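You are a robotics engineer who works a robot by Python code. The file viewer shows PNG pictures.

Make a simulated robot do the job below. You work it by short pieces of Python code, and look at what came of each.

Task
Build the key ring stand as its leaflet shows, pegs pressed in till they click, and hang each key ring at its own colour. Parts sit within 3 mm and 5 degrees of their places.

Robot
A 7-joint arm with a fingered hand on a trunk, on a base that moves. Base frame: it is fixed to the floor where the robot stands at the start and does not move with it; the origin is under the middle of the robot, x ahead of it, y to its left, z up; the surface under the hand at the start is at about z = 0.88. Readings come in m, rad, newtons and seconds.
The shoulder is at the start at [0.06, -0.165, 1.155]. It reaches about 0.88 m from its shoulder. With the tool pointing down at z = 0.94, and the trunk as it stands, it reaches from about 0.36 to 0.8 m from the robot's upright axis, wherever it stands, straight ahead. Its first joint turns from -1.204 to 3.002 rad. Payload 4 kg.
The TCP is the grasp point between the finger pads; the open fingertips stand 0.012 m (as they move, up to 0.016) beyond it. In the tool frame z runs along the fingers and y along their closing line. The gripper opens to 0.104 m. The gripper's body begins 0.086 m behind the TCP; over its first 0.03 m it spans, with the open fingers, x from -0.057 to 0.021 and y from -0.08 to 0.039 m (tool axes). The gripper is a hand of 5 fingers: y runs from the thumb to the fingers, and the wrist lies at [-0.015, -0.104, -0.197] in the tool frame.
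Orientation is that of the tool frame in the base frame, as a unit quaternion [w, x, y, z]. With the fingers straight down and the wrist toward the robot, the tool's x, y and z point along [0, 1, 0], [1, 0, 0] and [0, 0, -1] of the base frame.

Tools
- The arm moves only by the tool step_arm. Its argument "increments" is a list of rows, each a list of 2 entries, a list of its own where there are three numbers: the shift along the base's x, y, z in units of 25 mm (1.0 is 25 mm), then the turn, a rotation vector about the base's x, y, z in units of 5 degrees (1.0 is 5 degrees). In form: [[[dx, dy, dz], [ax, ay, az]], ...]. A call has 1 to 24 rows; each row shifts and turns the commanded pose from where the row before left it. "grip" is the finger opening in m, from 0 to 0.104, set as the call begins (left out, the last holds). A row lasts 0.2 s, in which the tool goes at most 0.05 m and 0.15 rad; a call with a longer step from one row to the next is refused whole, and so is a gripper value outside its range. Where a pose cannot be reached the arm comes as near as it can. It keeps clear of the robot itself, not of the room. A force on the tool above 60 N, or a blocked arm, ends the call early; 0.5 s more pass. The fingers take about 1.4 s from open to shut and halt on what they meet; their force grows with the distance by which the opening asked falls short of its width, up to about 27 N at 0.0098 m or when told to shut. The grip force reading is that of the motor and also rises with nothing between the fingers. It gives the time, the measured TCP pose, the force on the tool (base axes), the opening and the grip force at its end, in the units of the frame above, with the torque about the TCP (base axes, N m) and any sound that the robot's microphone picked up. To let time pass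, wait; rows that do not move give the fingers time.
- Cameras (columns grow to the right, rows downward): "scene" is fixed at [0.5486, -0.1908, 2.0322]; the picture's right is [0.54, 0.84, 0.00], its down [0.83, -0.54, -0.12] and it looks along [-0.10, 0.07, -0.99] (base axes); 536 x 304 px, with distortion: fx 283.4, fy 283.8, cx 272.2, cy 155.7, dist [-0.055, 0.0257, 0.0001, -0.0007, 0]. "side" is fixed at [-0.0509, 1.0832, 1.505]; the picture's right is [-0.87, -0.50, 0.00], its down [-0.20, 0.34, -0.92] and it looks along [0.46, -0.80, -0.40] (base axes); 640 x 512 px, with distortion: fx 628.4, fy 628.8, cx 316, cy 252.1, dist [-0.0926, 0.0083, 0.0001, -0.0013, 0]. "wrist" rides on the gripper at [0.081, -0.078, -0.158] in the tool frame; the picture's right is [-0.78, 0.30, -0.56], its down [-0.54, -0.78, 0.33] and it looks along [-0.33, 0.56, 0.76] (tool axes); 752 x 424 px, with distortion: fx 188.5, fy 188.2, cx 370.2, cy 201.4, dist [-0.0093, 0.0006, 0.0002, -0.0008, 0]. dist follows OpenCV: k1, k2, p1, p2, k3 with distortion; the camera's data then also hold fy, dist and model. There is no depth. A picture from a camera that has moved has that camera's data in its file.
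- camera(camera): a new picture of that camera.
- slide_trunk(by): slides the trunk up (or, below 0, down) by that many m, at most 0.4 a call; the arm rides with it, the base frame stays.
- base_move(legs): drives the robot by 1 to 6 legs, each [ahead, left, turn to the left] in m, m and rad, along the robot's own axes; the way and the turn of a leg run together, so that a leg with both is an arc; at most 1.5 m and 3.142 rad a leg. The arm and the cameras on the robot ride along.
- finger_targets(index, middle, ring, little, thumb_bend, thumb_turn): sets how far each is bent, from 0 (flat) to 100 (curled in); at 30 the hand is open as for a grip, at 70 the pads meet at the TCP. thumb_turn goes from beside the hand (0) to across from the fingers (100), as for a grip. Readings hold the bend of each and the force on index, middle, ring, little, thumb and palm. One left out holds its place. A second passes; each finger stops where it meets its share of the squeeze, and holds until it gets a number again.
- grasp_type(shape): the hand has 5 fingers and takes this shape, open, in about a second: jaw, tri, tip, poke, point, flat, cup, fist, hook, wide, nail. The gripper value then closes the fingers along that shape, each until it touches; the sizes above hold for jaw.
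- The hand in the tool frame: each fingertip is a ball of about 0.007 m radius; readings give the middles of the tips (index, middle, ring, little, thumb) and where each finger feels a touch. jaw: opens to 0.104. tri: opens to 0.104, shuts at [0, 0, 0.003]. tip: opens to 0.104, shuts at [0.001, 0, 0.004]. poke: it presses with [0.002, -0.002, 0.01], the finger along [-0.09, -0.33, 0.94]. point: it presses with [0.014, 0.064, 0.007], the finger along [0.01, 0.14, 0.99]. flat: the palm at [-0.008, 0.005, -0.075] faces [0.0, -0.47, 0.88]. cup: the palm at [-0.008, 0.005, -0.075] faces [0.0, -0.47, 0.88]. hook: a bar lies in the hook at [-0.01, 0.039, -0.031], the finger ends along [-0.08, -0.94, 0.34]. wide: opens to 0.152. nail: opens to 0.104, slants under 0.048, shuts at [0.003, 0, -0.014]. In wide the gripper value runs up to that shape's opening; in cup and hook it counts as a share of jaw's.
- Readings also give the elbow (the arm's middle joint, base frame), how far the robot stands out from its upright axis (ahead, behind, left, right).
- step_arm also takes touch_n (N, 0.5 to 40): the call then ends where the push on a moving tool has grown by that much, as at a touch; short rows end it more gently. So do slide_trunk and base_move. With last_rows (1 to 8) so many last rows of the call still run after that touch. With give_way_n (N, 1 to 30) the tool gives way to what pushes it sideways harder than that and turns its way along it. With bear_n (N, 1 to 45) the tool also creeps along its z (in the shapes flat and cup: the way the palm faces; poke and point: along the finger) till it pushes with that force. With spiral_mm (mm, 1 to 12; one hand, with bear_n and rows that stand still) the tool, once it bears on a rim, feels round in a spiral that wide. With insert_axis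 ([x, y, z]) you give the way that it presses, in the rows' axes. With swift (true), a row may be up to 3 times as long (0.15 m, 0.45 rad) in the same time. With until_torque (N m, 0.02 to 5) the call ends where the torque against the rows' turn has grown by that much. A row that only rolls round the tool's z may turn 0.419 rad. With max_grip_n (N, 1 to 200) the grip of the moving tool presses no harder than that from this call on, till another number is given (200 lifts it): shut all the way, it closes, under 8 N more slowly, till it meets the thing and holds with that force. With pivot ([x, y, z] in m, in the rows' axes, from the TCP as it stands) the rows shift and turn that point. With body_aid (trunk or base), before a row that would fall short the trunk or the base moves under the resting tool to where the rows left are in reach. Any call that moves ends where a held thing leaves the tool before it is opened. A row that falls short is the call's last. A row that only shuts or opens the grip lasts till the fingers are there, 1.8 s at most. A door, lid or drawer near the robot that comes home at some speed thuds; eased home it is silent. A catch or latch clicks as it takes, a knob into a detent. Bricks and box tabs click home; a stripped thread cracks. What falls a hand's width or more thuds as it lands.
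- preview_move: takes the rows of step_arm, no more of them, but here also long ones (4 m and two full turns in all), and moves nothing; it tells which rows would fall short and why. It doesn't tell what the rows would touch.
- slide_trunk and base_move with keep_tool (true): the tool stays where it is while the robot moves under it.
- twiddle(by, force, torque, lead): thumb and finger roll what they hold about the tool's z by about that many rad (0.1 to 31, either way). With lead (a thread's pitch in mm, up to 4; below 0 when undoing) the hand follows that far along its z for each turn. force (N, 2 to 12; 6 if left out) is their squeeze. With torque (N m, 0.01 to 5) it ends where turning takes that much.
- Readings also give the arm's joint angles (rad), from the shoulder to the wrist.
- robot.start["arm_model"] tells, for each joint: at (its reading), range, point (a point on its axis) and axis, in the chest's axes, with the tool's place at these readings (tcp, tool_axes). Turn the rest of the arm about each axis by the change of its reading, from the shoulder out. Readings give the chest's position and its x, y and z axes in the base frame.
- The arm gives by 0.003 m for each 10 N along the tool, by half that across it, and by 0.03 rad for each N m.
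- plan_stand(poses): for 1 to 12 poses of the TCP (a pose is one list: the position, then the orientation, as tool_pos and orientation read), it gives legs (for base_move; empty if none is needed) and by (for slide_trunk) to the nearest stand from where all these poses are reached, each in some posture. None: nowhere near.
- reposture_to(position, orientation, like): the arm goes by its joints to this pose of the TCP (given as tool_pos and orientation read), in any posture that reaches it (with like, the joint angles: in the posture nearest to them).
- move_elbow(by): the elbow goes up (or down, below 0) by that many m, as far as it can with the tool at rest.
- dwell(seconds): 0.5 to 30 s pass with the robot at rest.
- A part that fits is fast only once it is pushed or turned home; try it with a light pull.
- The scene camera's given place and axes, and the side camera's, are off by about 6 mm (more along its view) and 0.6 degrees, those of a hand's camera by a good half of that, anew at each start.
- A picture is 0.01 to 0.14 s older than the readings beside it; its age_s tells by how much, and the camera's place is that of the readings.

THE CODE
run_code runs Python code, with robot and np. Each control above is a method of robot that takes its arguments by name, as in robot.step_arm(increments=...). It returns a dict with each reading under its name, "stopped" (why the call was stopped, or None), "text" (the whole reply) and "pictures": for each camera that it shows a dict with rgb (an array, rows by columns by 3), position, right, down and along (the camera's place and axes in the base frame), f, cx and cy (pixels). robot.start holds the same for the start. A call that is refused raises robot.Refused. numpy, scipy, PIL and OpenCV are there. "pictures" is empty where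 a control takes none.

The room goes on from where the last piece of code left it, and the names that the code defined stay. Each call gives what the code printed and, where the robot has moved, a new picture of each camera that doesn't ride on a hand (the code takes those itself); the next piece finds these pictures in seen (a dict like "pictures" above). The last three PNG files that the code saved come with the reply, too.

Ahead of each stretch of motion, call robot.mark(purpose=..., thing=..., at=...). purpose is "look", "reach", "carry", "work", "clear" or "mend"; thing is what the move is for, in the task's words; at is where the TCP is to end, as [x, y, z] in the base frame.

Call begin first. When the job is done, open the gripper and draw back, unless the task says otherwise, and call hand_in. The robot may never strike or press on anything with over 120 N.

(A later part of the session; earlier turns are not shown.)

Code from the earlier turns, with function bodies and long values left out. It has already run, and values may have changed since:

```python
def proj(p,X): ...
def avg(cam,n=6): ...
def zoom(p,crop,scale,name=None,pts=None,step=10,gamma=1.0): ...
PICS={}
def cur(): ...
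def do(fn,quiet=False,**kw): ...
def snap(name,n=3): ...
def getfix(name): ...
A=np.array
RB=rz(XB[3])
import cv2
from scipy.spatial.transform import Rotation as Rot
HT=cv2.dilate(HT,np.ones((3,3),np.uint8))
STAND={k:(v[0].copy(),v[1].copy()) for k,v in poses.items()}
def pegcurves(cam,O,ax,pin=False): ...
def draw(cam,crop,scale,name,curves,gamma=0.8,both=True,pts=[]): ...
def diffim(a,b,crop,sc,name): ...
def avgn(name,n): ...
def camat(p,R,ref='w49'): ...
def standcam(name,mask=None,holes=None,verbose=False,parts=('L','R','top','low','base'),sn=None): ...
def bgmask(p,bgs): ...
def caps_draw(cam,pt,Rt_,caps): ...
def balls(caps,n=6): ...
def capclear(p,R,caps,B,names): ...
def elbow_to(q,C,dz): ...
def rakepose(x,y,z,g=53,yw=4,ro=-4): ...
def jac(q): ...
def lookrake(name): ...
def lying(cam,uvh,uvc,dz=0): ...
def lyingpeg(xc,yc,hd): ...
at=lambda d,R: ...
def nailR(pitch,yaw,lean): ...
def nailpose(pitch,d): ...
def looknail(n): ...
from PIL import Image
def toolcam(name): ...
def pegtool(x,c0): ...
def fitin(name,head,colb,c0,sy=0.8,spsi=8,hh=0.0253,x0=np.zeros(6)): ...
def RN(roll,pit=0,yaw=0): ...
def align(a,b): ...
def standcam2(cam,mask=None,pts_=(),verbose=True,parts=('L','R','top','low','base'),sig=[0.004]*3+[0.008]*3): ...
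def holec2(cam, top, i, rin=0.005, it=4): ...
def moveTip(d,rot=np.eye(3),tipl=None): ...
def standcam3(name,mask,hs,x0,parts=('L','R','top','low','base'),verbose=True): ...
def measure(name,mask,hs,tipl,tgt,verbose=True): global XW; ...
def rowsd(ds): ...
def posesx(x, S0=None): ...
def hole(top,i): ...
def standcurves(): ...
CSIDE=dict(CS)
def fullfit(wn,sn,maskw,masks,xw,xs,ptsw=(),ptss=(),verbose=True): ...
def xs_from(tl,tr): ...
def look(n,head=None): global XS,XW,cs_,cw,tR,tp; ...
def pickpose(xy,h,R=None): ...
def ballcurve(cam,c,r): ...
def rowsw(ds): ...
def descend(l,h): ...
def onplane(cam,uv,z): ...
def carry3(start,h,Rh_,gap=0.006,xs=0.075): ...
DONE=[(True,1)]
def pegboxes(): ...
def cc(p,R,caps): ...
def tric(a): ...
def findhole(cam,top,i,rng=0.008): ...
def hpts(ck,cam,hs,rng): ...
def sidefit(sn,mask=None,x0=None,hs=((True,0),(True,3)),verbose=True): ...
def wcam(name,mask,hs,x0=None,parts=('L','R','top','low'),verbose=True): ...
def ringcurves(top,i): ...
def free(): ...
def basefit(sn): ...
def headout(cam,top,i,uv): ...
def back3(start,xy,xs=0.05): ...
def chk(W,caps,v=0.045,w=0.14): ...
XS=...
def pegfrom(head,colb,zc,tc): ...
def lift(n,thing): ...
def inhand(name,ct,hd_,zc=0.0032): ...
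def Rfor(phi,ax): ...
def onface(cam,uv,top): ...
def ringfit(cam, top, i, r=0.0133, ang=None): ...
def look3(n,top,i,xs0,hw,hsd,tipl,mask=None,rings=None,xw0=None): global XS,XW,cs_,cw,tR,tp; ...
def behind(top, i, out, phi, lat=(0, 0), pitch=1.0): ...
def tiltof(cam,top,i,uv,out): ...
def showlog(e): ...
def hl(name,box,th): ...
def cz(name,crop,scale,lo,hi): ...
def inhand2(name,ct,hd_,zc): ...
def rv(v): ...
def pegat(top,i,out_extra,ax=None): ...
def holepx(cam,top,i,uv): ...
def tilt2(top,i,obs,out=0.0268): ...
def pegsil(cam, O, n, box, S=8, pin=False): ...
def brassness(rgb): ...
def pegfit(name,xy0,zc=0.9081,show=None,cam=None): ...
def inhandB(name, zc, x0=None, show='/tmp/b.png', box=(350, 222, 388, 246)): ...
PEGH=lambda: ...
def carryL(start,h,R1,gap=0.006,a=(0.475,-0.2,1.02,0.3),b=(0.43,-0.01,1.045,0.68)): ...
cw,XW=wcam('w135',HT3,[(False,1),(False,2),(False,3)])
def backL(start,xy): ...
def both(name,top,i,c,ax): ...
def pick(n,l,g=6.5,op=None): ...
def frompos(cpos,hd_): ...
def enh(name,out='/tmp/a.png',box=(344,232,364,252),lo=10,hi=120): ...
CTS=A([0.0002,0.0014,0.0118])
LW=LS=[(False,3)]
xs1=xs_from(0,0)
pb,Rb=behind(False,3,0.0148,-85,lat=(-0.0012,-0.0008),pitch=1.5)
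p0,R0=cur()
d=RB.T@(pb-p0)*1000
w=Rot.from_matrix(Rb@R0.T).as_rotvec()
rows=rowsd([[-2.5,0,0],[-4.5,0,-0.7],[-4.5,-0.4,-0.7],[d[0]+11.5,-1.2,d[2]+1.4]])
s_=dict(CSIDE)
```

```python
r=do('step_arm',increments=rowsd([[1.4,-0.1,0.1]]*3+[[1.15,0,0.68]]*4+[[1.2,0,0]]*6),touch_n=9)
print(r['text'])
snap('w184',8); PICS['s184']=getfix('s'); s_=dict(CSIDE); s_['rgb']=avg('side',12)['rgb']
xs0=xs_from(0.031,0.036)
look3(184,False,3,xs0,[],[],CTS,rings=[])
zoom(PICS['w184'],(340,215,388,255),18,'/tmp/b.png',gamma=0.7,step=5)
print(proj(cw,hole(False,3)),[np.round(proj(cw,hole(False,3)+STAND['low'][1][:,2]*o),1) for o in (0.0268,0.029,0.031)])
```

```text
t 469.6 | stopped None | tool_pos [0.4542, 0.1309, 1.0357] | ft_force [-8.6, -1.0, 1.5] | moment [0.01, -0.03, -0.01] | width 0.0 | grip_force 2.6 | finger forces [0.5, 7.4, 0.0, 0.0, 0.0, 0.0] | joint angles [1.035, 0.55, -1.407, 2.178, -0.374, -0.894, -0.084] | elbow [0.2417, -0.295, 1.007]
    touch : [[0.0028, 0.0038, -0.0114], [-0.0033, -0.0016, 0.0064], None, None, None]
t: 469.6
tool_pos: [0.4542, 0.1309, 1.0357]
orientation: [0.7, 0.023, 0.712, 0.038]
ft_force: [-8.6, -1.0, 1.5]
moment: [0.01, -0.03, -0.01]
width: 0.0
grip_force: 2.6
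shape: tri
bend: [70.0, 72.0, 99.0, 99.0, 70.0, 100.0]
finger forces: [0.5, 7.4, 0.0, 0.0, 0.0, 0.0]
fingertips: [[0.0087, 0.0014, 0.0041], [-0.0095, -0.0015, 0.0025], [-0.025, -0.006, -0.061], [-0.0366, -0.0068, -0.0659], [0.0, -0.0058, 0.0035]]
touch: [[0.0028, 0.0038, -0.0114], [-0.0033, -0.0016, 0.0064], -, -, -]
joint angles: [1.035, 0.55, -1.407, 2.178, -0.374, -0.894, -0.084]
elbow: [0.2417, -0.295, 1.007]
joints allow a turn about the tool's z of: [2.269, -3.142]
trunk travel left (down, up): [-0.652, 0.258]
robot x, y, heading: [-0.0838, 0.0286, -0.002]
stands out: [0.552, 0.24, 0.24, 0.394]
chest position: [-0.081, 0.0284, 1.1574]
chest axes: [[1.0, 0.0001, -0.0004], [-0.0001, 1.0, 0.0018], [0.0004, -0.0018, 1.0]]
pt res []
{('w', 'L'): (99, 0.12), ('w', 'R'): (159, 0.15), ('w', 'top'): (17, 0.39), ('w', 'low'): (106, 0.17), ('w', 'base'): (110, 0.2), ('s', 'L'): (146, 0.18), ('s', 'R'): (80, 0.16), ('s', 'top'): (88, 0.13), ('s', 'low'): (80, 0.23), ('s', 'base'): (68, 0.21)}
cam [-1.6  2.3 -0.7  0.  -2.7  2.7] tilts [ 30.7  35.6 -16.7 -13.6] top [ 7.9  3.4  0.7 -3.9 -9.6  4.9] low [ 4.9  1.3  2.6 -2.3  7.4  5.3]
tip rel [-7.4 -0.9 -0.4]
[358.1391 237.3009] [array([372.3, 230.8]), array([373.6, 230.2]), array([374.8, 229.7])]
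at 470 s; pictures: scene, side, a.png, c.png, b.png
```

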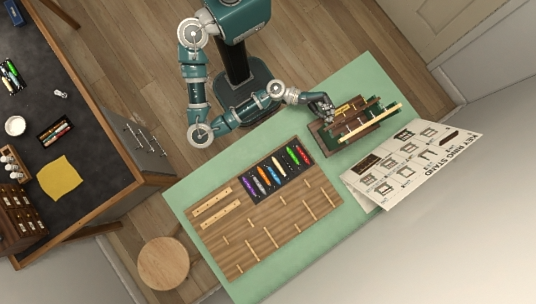

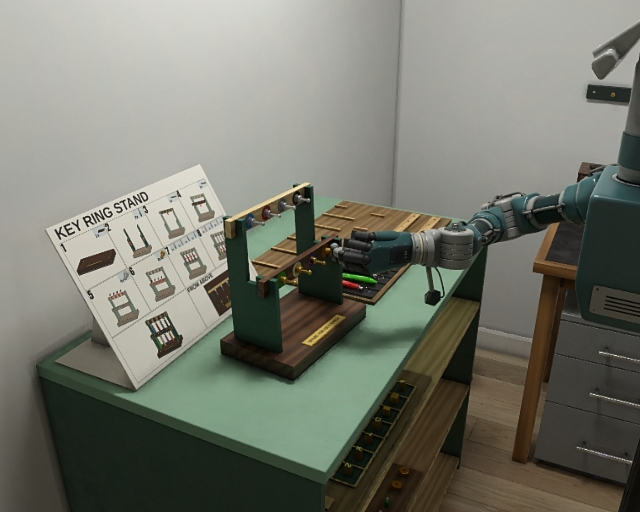

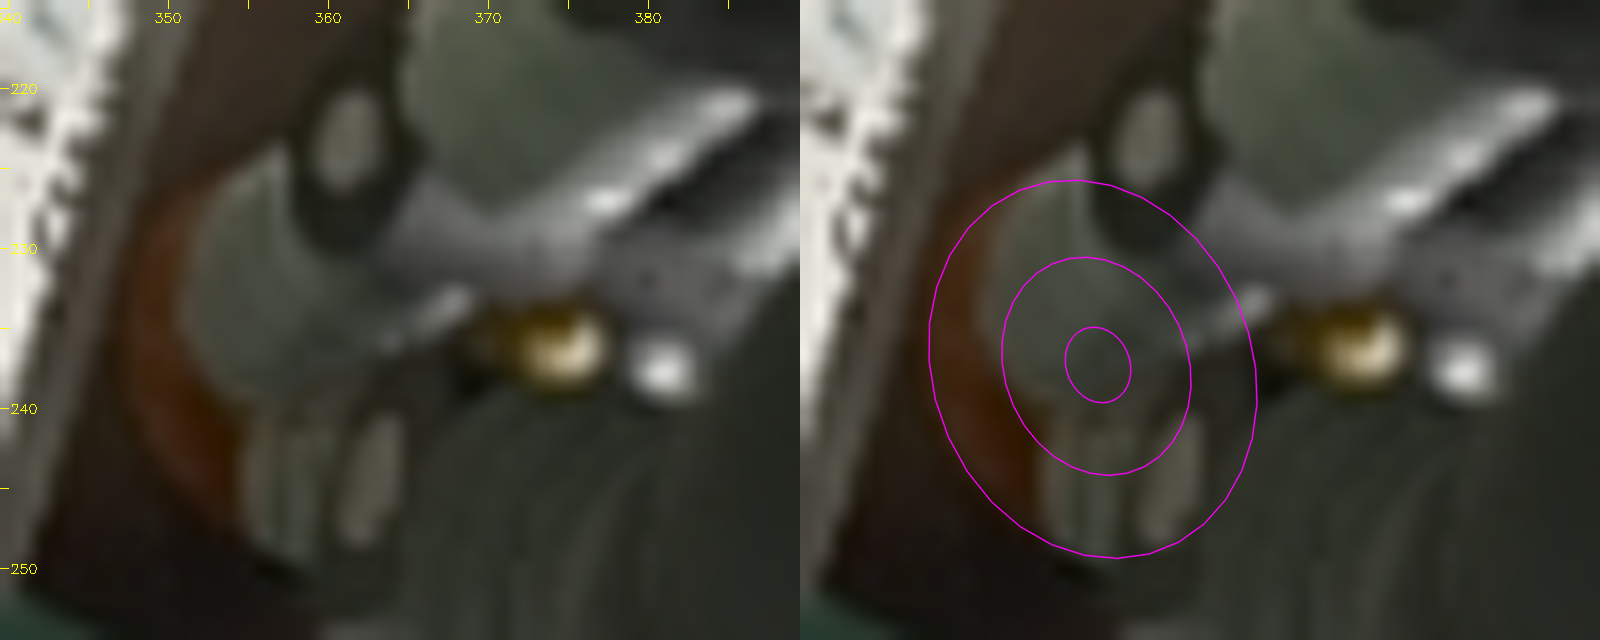

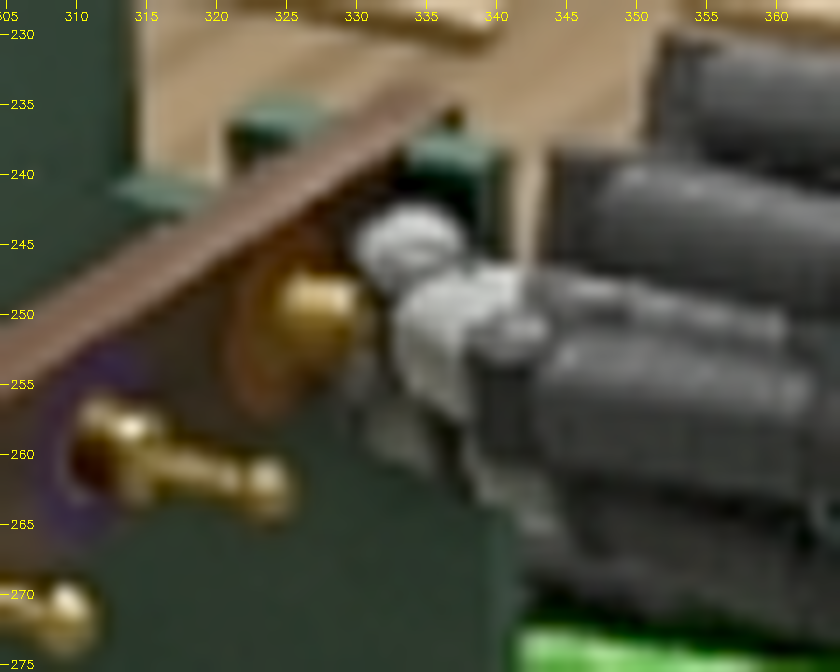

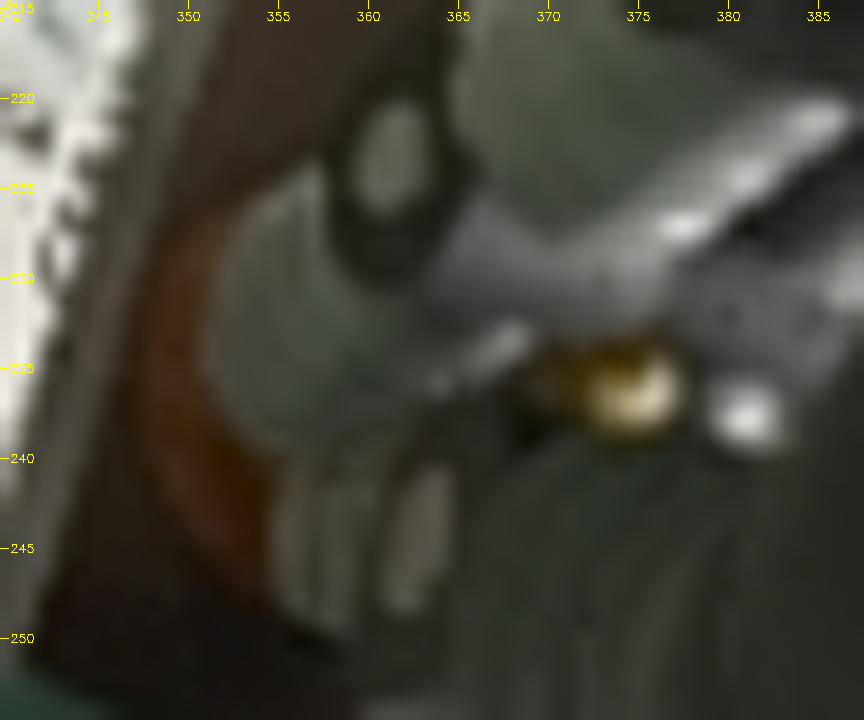

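```python
tiltof(cw,False,3,(374.0,235.3),0.029)
r=do('step_arm',increments=rowsd([[0,1.4,-0.4],[0.1,1.4,-0.4],[0.2,1.4,-0.4],[0.2,0.6,0],[0,0,0]]),max_grip_n=5)
print(r['text'])
snap('w185',8); PICS['s185']=getfix('s'); s_=dict(CSIDE); s_['rgb']=avg('side',12)['rgb']
look3(185,False,3,XS.copy(),[],[],CTS,rings=[])
zoom(PICS['w185'],(340,215,388,255),18,'/tmp/b.png',gamma=0.7,step=5)
print(proj(cw,hole(False,3)),[np.round(proj(cw,hole(False,3)+STAND['low'][1][:,2]*o),1) for o in (0.0268,0.029,0.031)])
```

```text
head offset y,z mm [-4.8  1.6] tilt 10.0
t 470.9 | stopped None | tool_pos [0.4564, 0.1335, 1.0345] | ft_force [-8.7, -2.8, 2.3] | moment [0.01, -0.04, -0.04] | width 0.0 | grip_force 5.7 | finger forces [0.5, 9.4, 0.0, 0.0, 9.3, 0.0] | joint angles [1.033, 0.536, -1.405, 2.166, -0.375, -0.895, -0.082] | elbow [0.2392, -0.291, 1.0051]
    touch : [[0.0032, 0.0043, -0.0107], [-0.0042, -0.0022, 0.0058], None, None, [0.0003, -0.0032, 0.0047]]
    heard : snap
t: 470.9
tool_pos: [0.4564, 0.1335, 1.0345]
orientation: [0.699, 0.024, 0.714, 0.039]
ft_force: [-8.7, -2.8, 2.3]
moment: [0.01, -0.04, -0.04]
width: 0.0
grip_force: 5.7
shape: tri
bend: [71.0, 73.0, 100.0, 100.0, 70.0, 100.0]
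finger forces: [0.5, 9.4, 0.0, 0.0, 9.3, 0.0]
fingertips: [[0.0089, 0.0011, 0.003], [-0.0093, -0.0044, 0.0023], [-0.0249, -0.0043, -0.0643], [-0.0368, -0.0062, -0.0695], [0.0, -0.0058, 0.0035]]
touch: [[0.0032, 0.0043, -0.0107], [-0.0042, -0.0022, 0.0058], -, -, [0.0003, -0.0032, 0.0047]]
joint angles: [1.033, 0.536, -1.405, 2.166, -0.375, -0.895, -0.082]
elbow: [0.2392, -0.291, 1.0051]
joints allow a turn about the tool's z of: [2.269, -3.142]
trunk travel left (down, up): [-0.652, 0.258]
robot x, y, heading: [-0.0837, 0.0286, -0.002]
stands out: [0.554, 0.24, 0.24, 0.39]
chest position: [-0.0831, 0.0278, 1.1566]
chest axes: [[1.0, -0.0003, -0.0002], [0.0003, 1.0, 0.0023], [0.0002, -0.0023, 1.0]]
heard: snap
pt res []
{('w', 'L'): (98, 0.1), ('w', 'R'): (153, 0.1), ('w', 'top'): (19, 0.54), ('w', 'low'): (106, 0.21), ('w', 'base'): (110, 0.17), ('s', 'L'): (146, 0.18), ('s', 'R'): (77, 0.12), ('s', 'top'): (88, 0.11), ('s', 'low'): (80, 0.25), ('s', 'base'): (66, 0.18)}
cam [-2.3  1.6 -1.9 -4.  -6.8  0.1] tilts [ 32.1  35.8 -26.6 -24.4] top [  8.6   6.    0.3  -5.1 -13.9   2.4] low [ 5.   2.9  2.6 -3.6  8.   4.9]
tip rel [-5.9  0.4 -1.8]
[359.595  238.5028] [array([374. , 232.2]), array([375.3, 231.6]), array([376.5, 231.1])]
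at 471 s; pictures: scene, side, a.png, c.png, b.png
```

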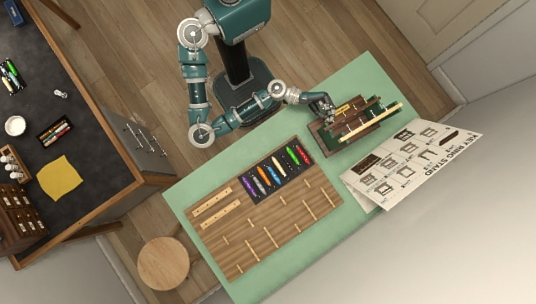

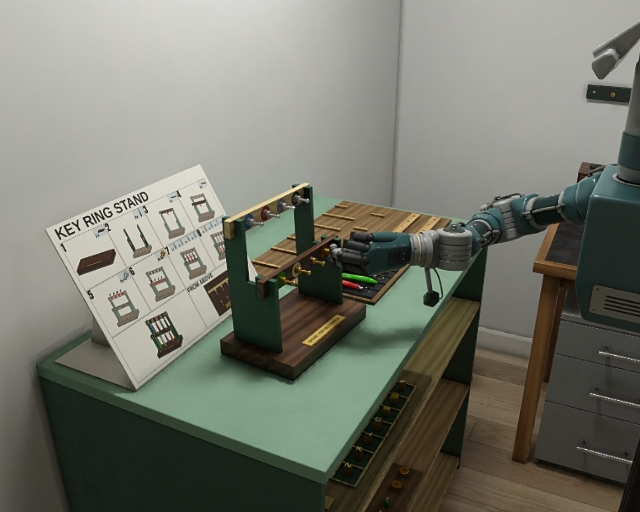

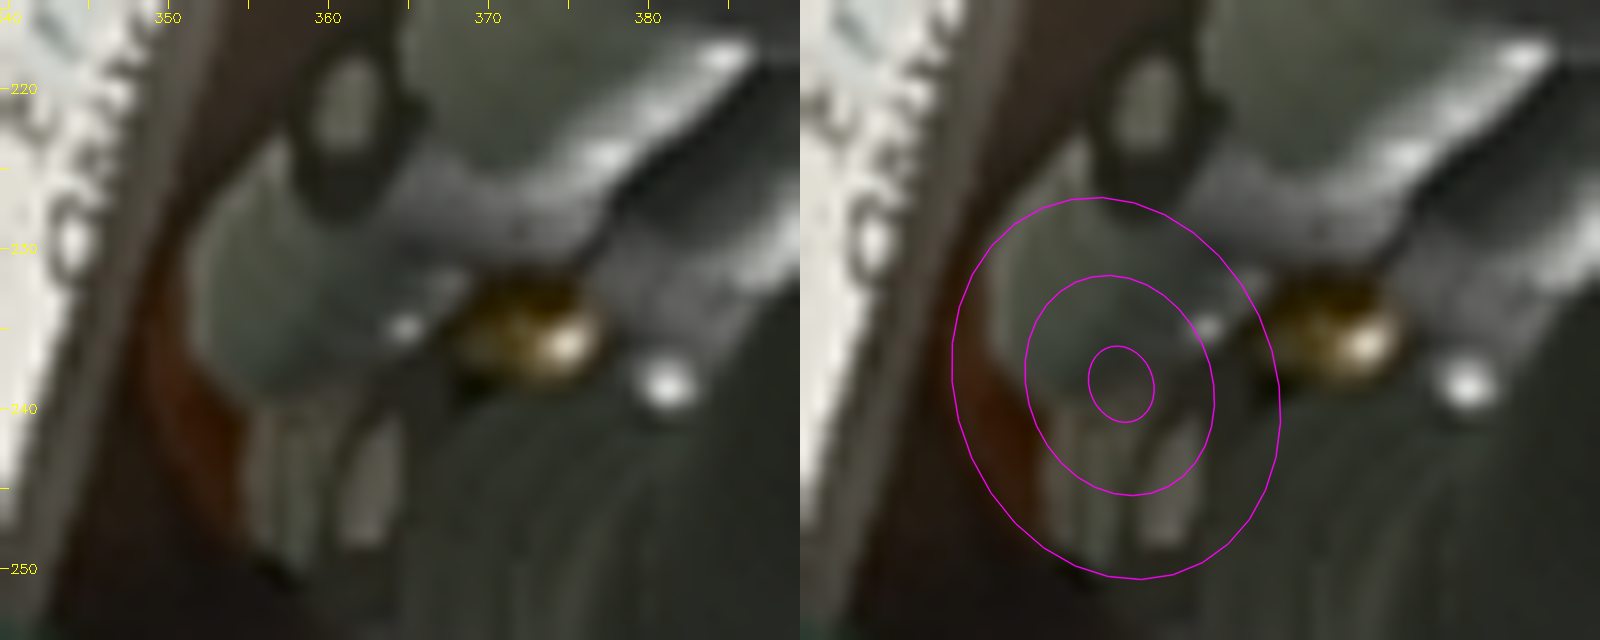

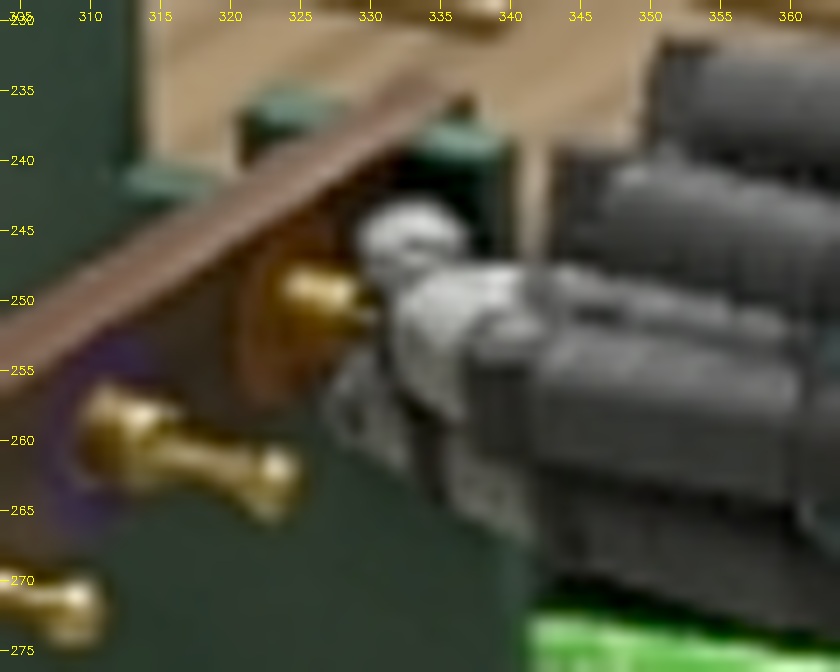

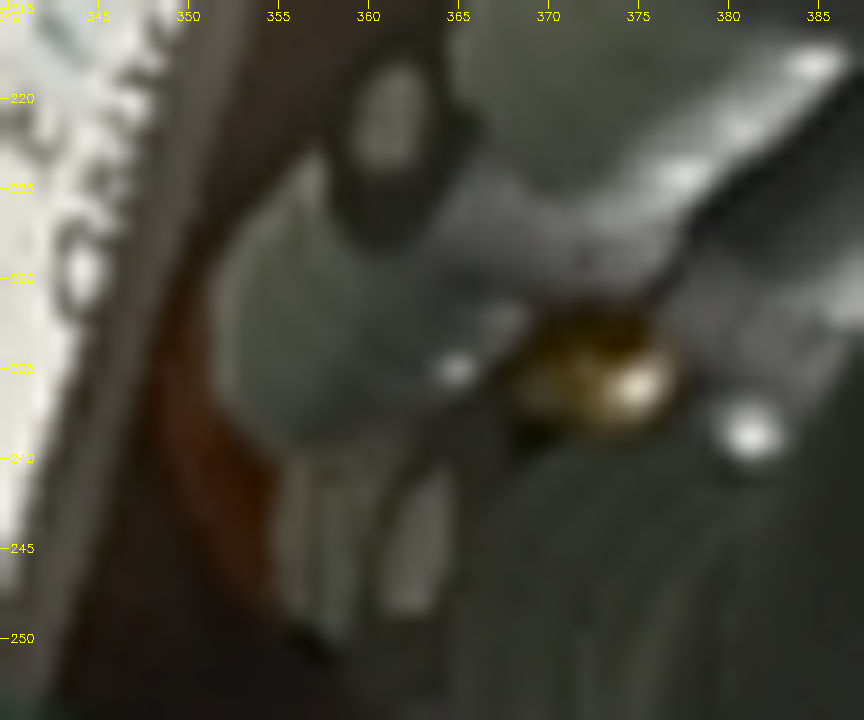

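```python
p0,R0=cur()
robot.mark(purpose='clear',thing='brass peg',at=[float(x) for x in np.round(p0+RB@A([-0.016,-0.001,-0.0022]),4)])
r=do('step_arm',increments=rowsd([[-1.5,0.3,0.0],[-2.0,0.0,0.0],[-2.5,-0.2,-0.6],[-2.5,-0.3,-0.8],[-2.5,-0.3,-0.6],[-2.5,-0.2,-0.2],[-2.0,0,0]]))
print(r['fingertips'])
snap('w186',6); zoom(PICS['w186'],(340,215,388,255),18,'/tmp/b.png',gamma=0.7,step=5)
PICS['s186']=getfix('s'); s_=dict(CSIDE); s_['rgb']=avg('side',12)['rgb']
xs0=xs_from(0,0); xs0[11]=0.002; xs0[5]=0.004; xs0[2]=xs0[3]=-0.017
look3(186,False,3,xs0,[],[],CTS,rings=[])
print(proj(cw,hole(False,3)),[np.round(proj(cw,hole(False,3)+STAND['low'][1][:,2]*o),1) for o in (0.0268,0.029,0.031)])
```

```text
t 472.7 | stopped None | tool_pos [0.445, 0.1342, 1.0317] | ft_force [1.1, -0.2, -0.2] | moment [0.0, 0.0, -0.04] | width 0.0 | grip_force 2.7 | finger forces [0.1, 0.0, 0.0, 0.0, 0.1, 0.0] | joint angles [1.025, 0.536, -1.422, 2.201, -0.393, -0.934, -0.08] | elbow [0.2367, -0.2925, 0.9998]
[[0.0086, 0.0015, 0.0045], [-0.0096, -0.002, 0.0033], [-0.0249, -0.0043, -0.0643], [-0.0368, -0.0062, -0.0695], [0.0002, -0.005, 0.0036]]
pt res []
{('w', 'L'): (98, 0.27), ('w', 'R'): (151, 0.15), ('w', 'top'): (13, 0.59), ('w', 'low'): (93, 0.16), ('w', 'base'): (73, 0.74), ('s', 'L'): (127, 0.21), ('s', 'R'): (66, 0.1), ('s', 'top'): (89, 0.12), ('s', 'low'): (76, 0.24), ('s', 'base'): (69, 0.2)}
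cam [ -1.3   2.6  -7.3  10.5 -26.9   4.4] tilts [ -2.2 -14.  -29.8 -23.5] top [ -0.7   5.6   0.  -10.7 -35.7 -22.7] low [  0.    3.   -1.1   7.6 -28.8   4.4]
tip rel [-12.5   0.3  -4.3]
[358.2527 240.6595] [array([371.6, 234.4]), array([372.9, 233.8]), array([374. , 233.3])]
at 473 s; pictures: scene, side, b.png, a.png, c.png
```

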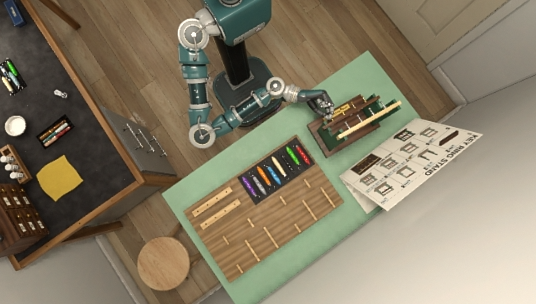

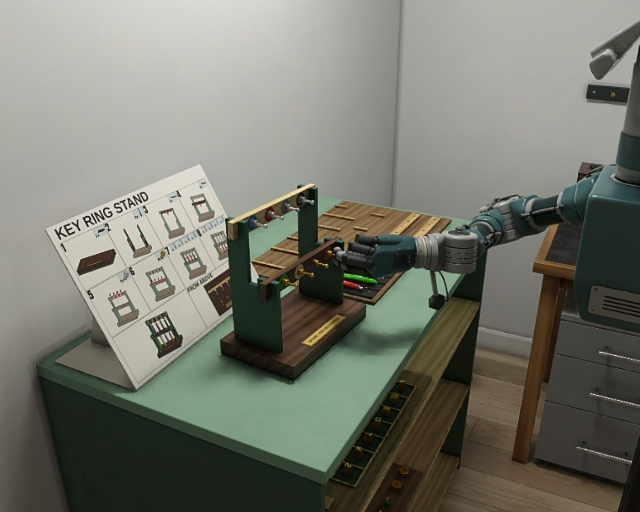

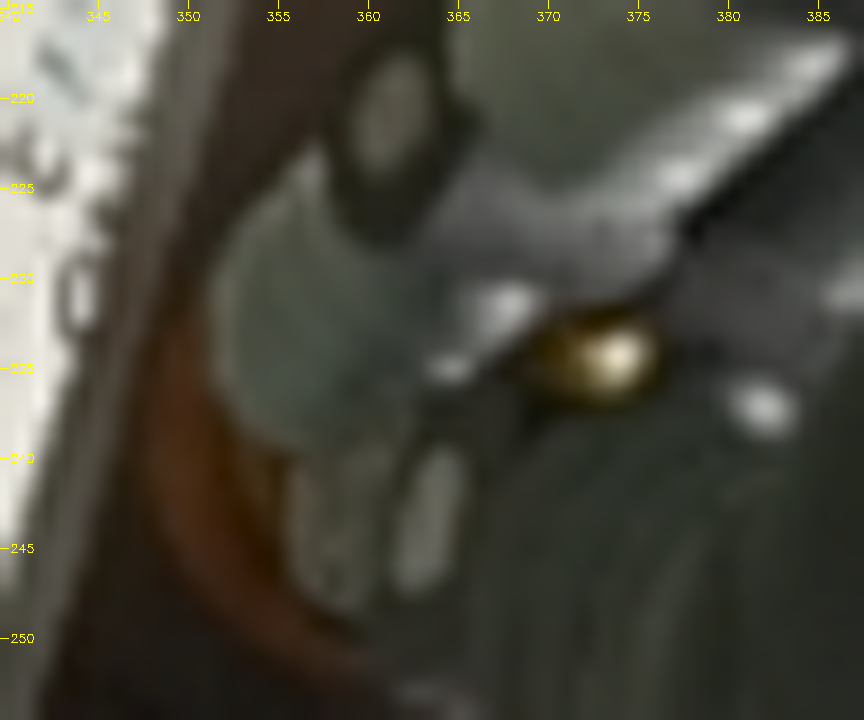

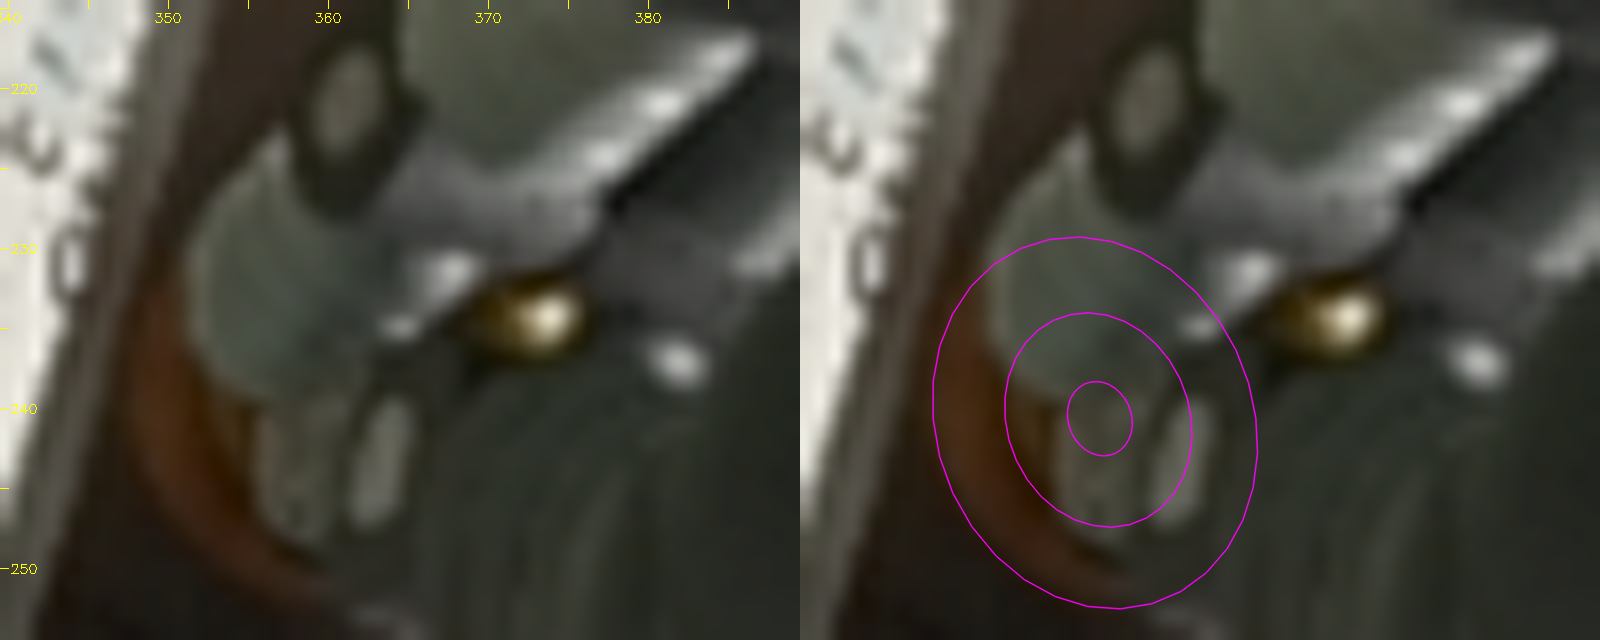

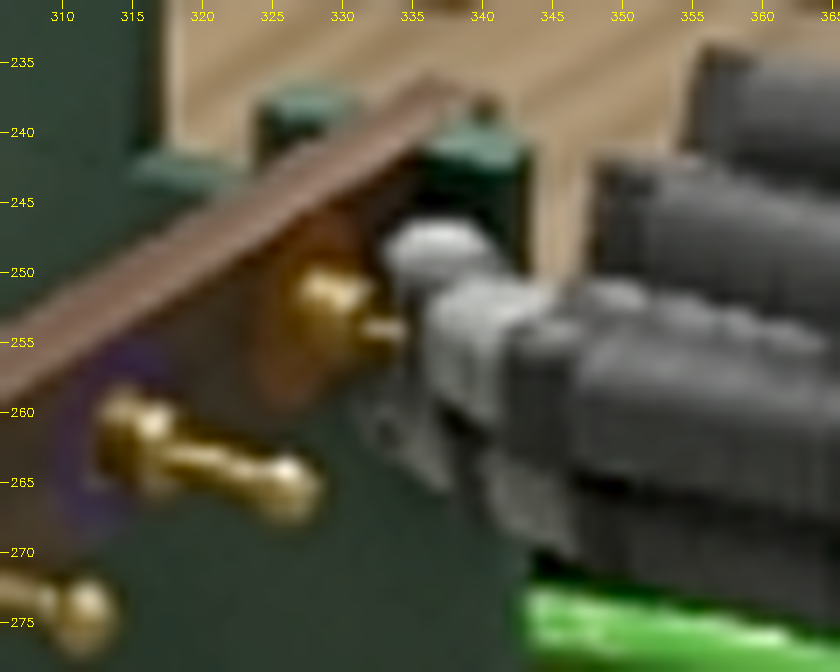

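```python
r=do('step_arm',increments=rowsd([[0,0,0]]),grip=0.017,max_grip_n=12)
DONE.append((False,3))
snap('w187',8); PICS['s187']=getfix('s'); s_=dict(CSIDE); s_['rgb']=avg('side',12)['rgb']
xs0=xs_from(0,0); xs0[11]=0.001; xs0[5]=0.002; xs0[2]=xs0[3]=-0.009
look3(187,False,3,xs0,[],[],CTS,rings=[],xw0=A([-0.002,0.0025,0,0,-0.001,0]),mask=HT)
cv=pegcurves(cw,hole(False,3),STAND['low'][1][:,2],True)
draw(cw,(345,217,388,253),17,'/tmp/b.png',ringcurves(False,3)+cv,gamma=0.7)
print(proj(cw,hole(False,3)),[np.round(proj(cw,hole(False,3)+STAND['low'][1][:,2]*o),1) for o in (0.0268,0.029,0.031)])
Image.fromarray(cv2.resize(PICS['w187']['rgb'],None,fx=2,fy=2,interpolation=cv2.INTER_CUBIC)).save('/tmp/a.png')
```

```text
t 473.7 | stopped None | tool_pos [0.4446, 0.1345, 1.032] | ft_force [0.8, -0.4, 0.2] | moment [0.05, -0.02, 0.04] | width 0.0172 | grip_force 0.1 | finger forces [0.1, 0.1, 0.0, 0.0, 0.0, 0.0] | joint angles [1.025, 0.536, -1.422, 2.201, -0.393, -0.934, -0.08] | elbow [0.2367, -0.2925, 0.9998]
    mean force : [0.19, 0.02, 0.02]
pt res []
{('w', 'L'): (92, 0.07), ('w', 'R'): (171, 0.11), ('w', 'top'): (16, 0.46), ('w', 'low'): (103, 0.16), ('w', 'base'): (104, 0.14), ('s', 'L'): (139, 0.19), ('s', 'R'): (78, 0.18), ('s', 'top'): (84, 0.1), ('s', 'low'): (80, 0.25), ('s', 'base'): (67, 0.2)}
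cam [-3.4  3.3  0.9 -0.  -1.6 -0.7] tilts [ 0.1 -1.   1.8  3. ] top [  0.1  -0.3  -0.2  -4.4 -34.1  -4.2] low [ -0.2  -0.8  -0.2  -1.3 -23.6   2.3]
tip rel [-12.    5.1  -2.3]
[356.2315 243.9898] [array([369.2, 237.8]), array([370.4, 237.3]), array([371.5, 236.7])]
at 474 s; pictures: scene, side, c.png, b.png, a.png
```

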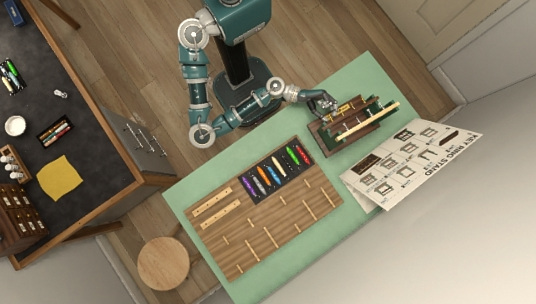

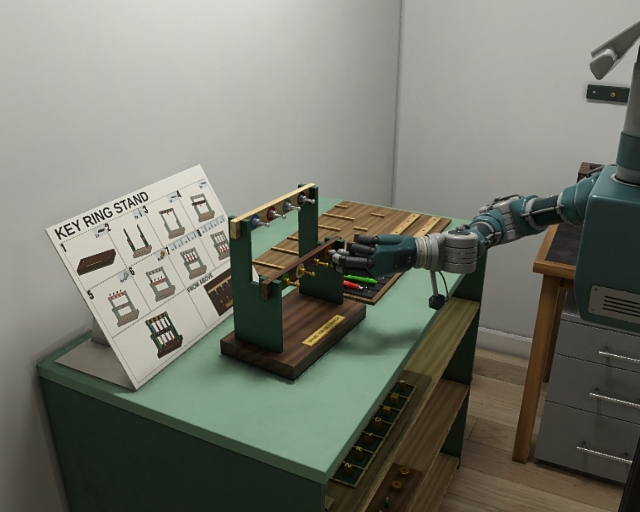

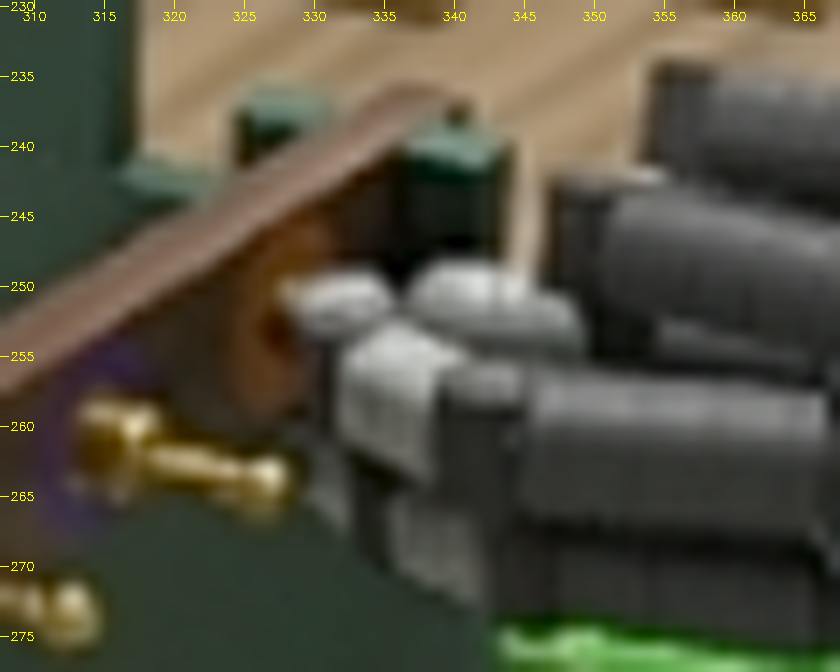

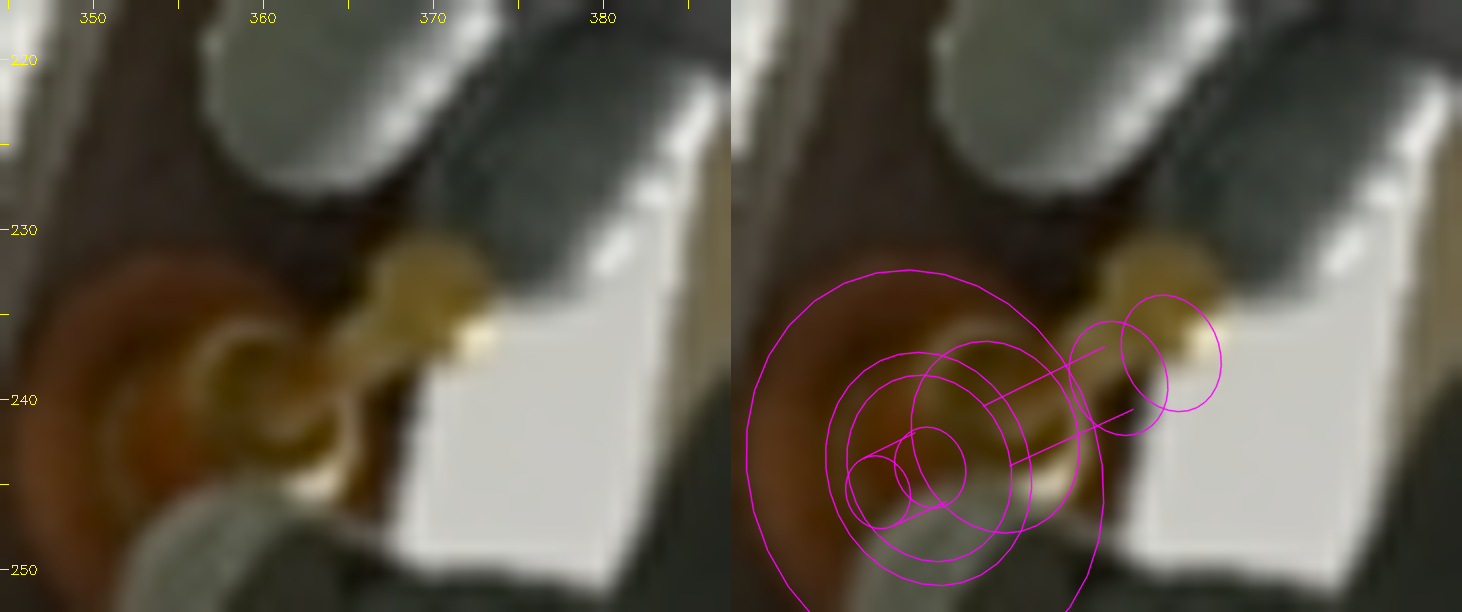

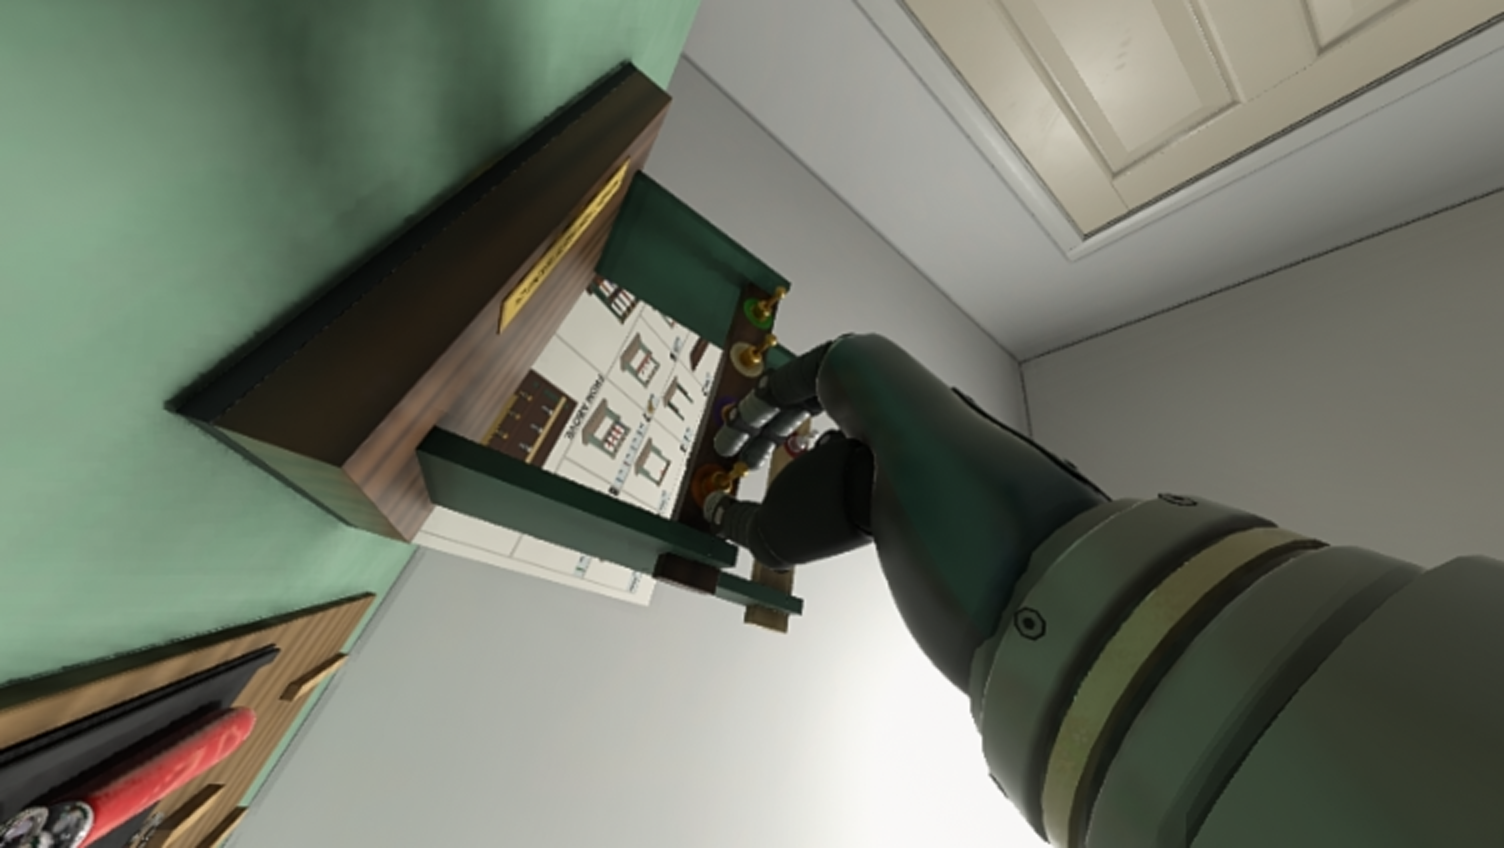

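```python
for j in range(4):
    try:
        xr,hr=ringfit(cw,False,j); print(j,np.round(xr*1000,2),np.round(proj(cw,hr),2),np.round(proj(cw,hole(False,j)),2))
    except Exception as e: print(j,e)
draw(cw,(340,222,380,262),18,'/tmp/b.png',ringcurves(False,3),gamma=0.55)
```

```text
0 [ 0.08  0.38 14.65] [379.12 156.38] [378.91 156.28]
1 [ 0.45  0.35 14.35] [373.21 179.28] [372.94 179.4 ]
2 [ 0.74  0.53 13.74] [366.04 207.63] [365.56 207.93]
3 [ 0.79 -0.19 14.05] [356.26 243.26] [356.23 243.99]
at 474 s; pictures: b.png
```

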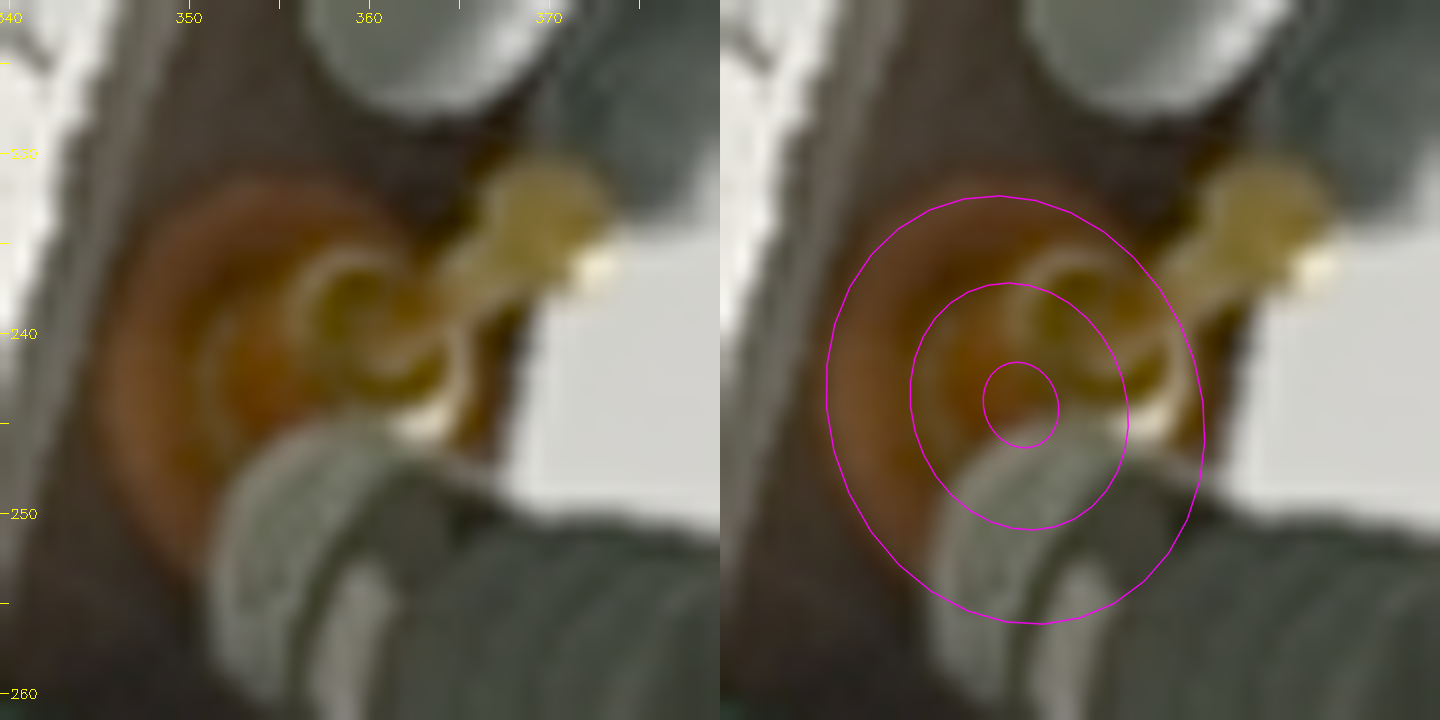

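```python
p0,R0=cur()
robot.mark(purpose='mend',thing='brass peg',at=[float(x) for x in np.round(p0+RB@A([0,-0.003,0.0005]),4)])
r=do('step_arm',increments=rowsd([[0.2,-1.5,0.3],[0.2,-1.4,0.2],[0,0,0],[0,0,0],[0,0,0]]),grip=0.0,max_grip_n=3)
print(r['fingertips'])
snap('w188',8); PICS['s188']=getfix('s'); s_=dict(CSIDE); s_['rgb']=avg('side',12)['rgb']
look3(188,False,3,XS.copy(),[],[],CTS,rings=[])
xr,hr=ringfit(cw,False,3); print(np.round(xr*1000,2))
cv=pegcurves(cw,hole(False,3),STAND['low'][1][:,2],True)
draw(cw,(345,217,388,253),17,'/tmp/b.png',ringcurves(False,3)+cv,gamma=0.7)
print(proj(cw,hole(False,3)),[np.round(proj(cw,hole(False,3)+STAND['low'][1][:,2]*o),1) for o in (0.0268,0.029,0.031)])
```

```text
t 475.3 | stopped None | tool_pos [0.4447, 0.1314, 1.0315] | ft_force [0.6, -0.5, 0.5] | moment [-0.02, -0.02, 0.0] | width 0.0 | grip_force 3.0 | finger forces [0.0, 1.2, 0.0, 0.0, 0.0, 0.0] | joint angles [1.023, 0.546, -1.421, 2.21, -0.393, -0.93, -0.08] | elbow [0.2334, -0.2923, 1.0024]
    mean force : [-0.16, -0.1, 0.03]
    touch : [None, [-0.0025, 0.0037, 0.0031], None, None, None]
[[0.0083, 0.0023, 0.004], [-0.0088, 0.0042, 0.0037], [-0.0251, -0.0068, -0.0597], [-0.0367, -0.0082, -0.0654], [-0.0008, -0.0045, 0.003]]
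pt res []
{('w', 'L'): (95, 0.09), ('w', 'R'): (168, 0.11), ('w', 'top'): (15, 0.52), ('w', 'low'): (113, 0.18), ('w', 'base'): (104, 0.14), ('s', 'L'): (136, 0.2), ('s', 'R'): (82, 0.18), ('s', 'top'): (84, 0.14), ('s', 'low'): (75, 0.22), ('s', 'base'): (65, 0.2)}
cam [-3.2  2.1 -0.5 -1.2 -0.6  0.3] tilts [ 0.1 -1.6 -1.6 -1.6] top [  1.    0.8  -0.7  -6.3 -60.   -7.7] low [ -0.2  -0.1  -0.1  -0.4 -16.9   2.1]
tip rel [-12.5   0.8  -2. ]
[ 0.7  -1.6  13.14]
[356.7304 240.3511] [array([369.7, 234. ]), array([370.9, 233.4]), array([372. , 232.9])]
at 475 s; pictures: scene, side, a.png, c.png, b.png
```

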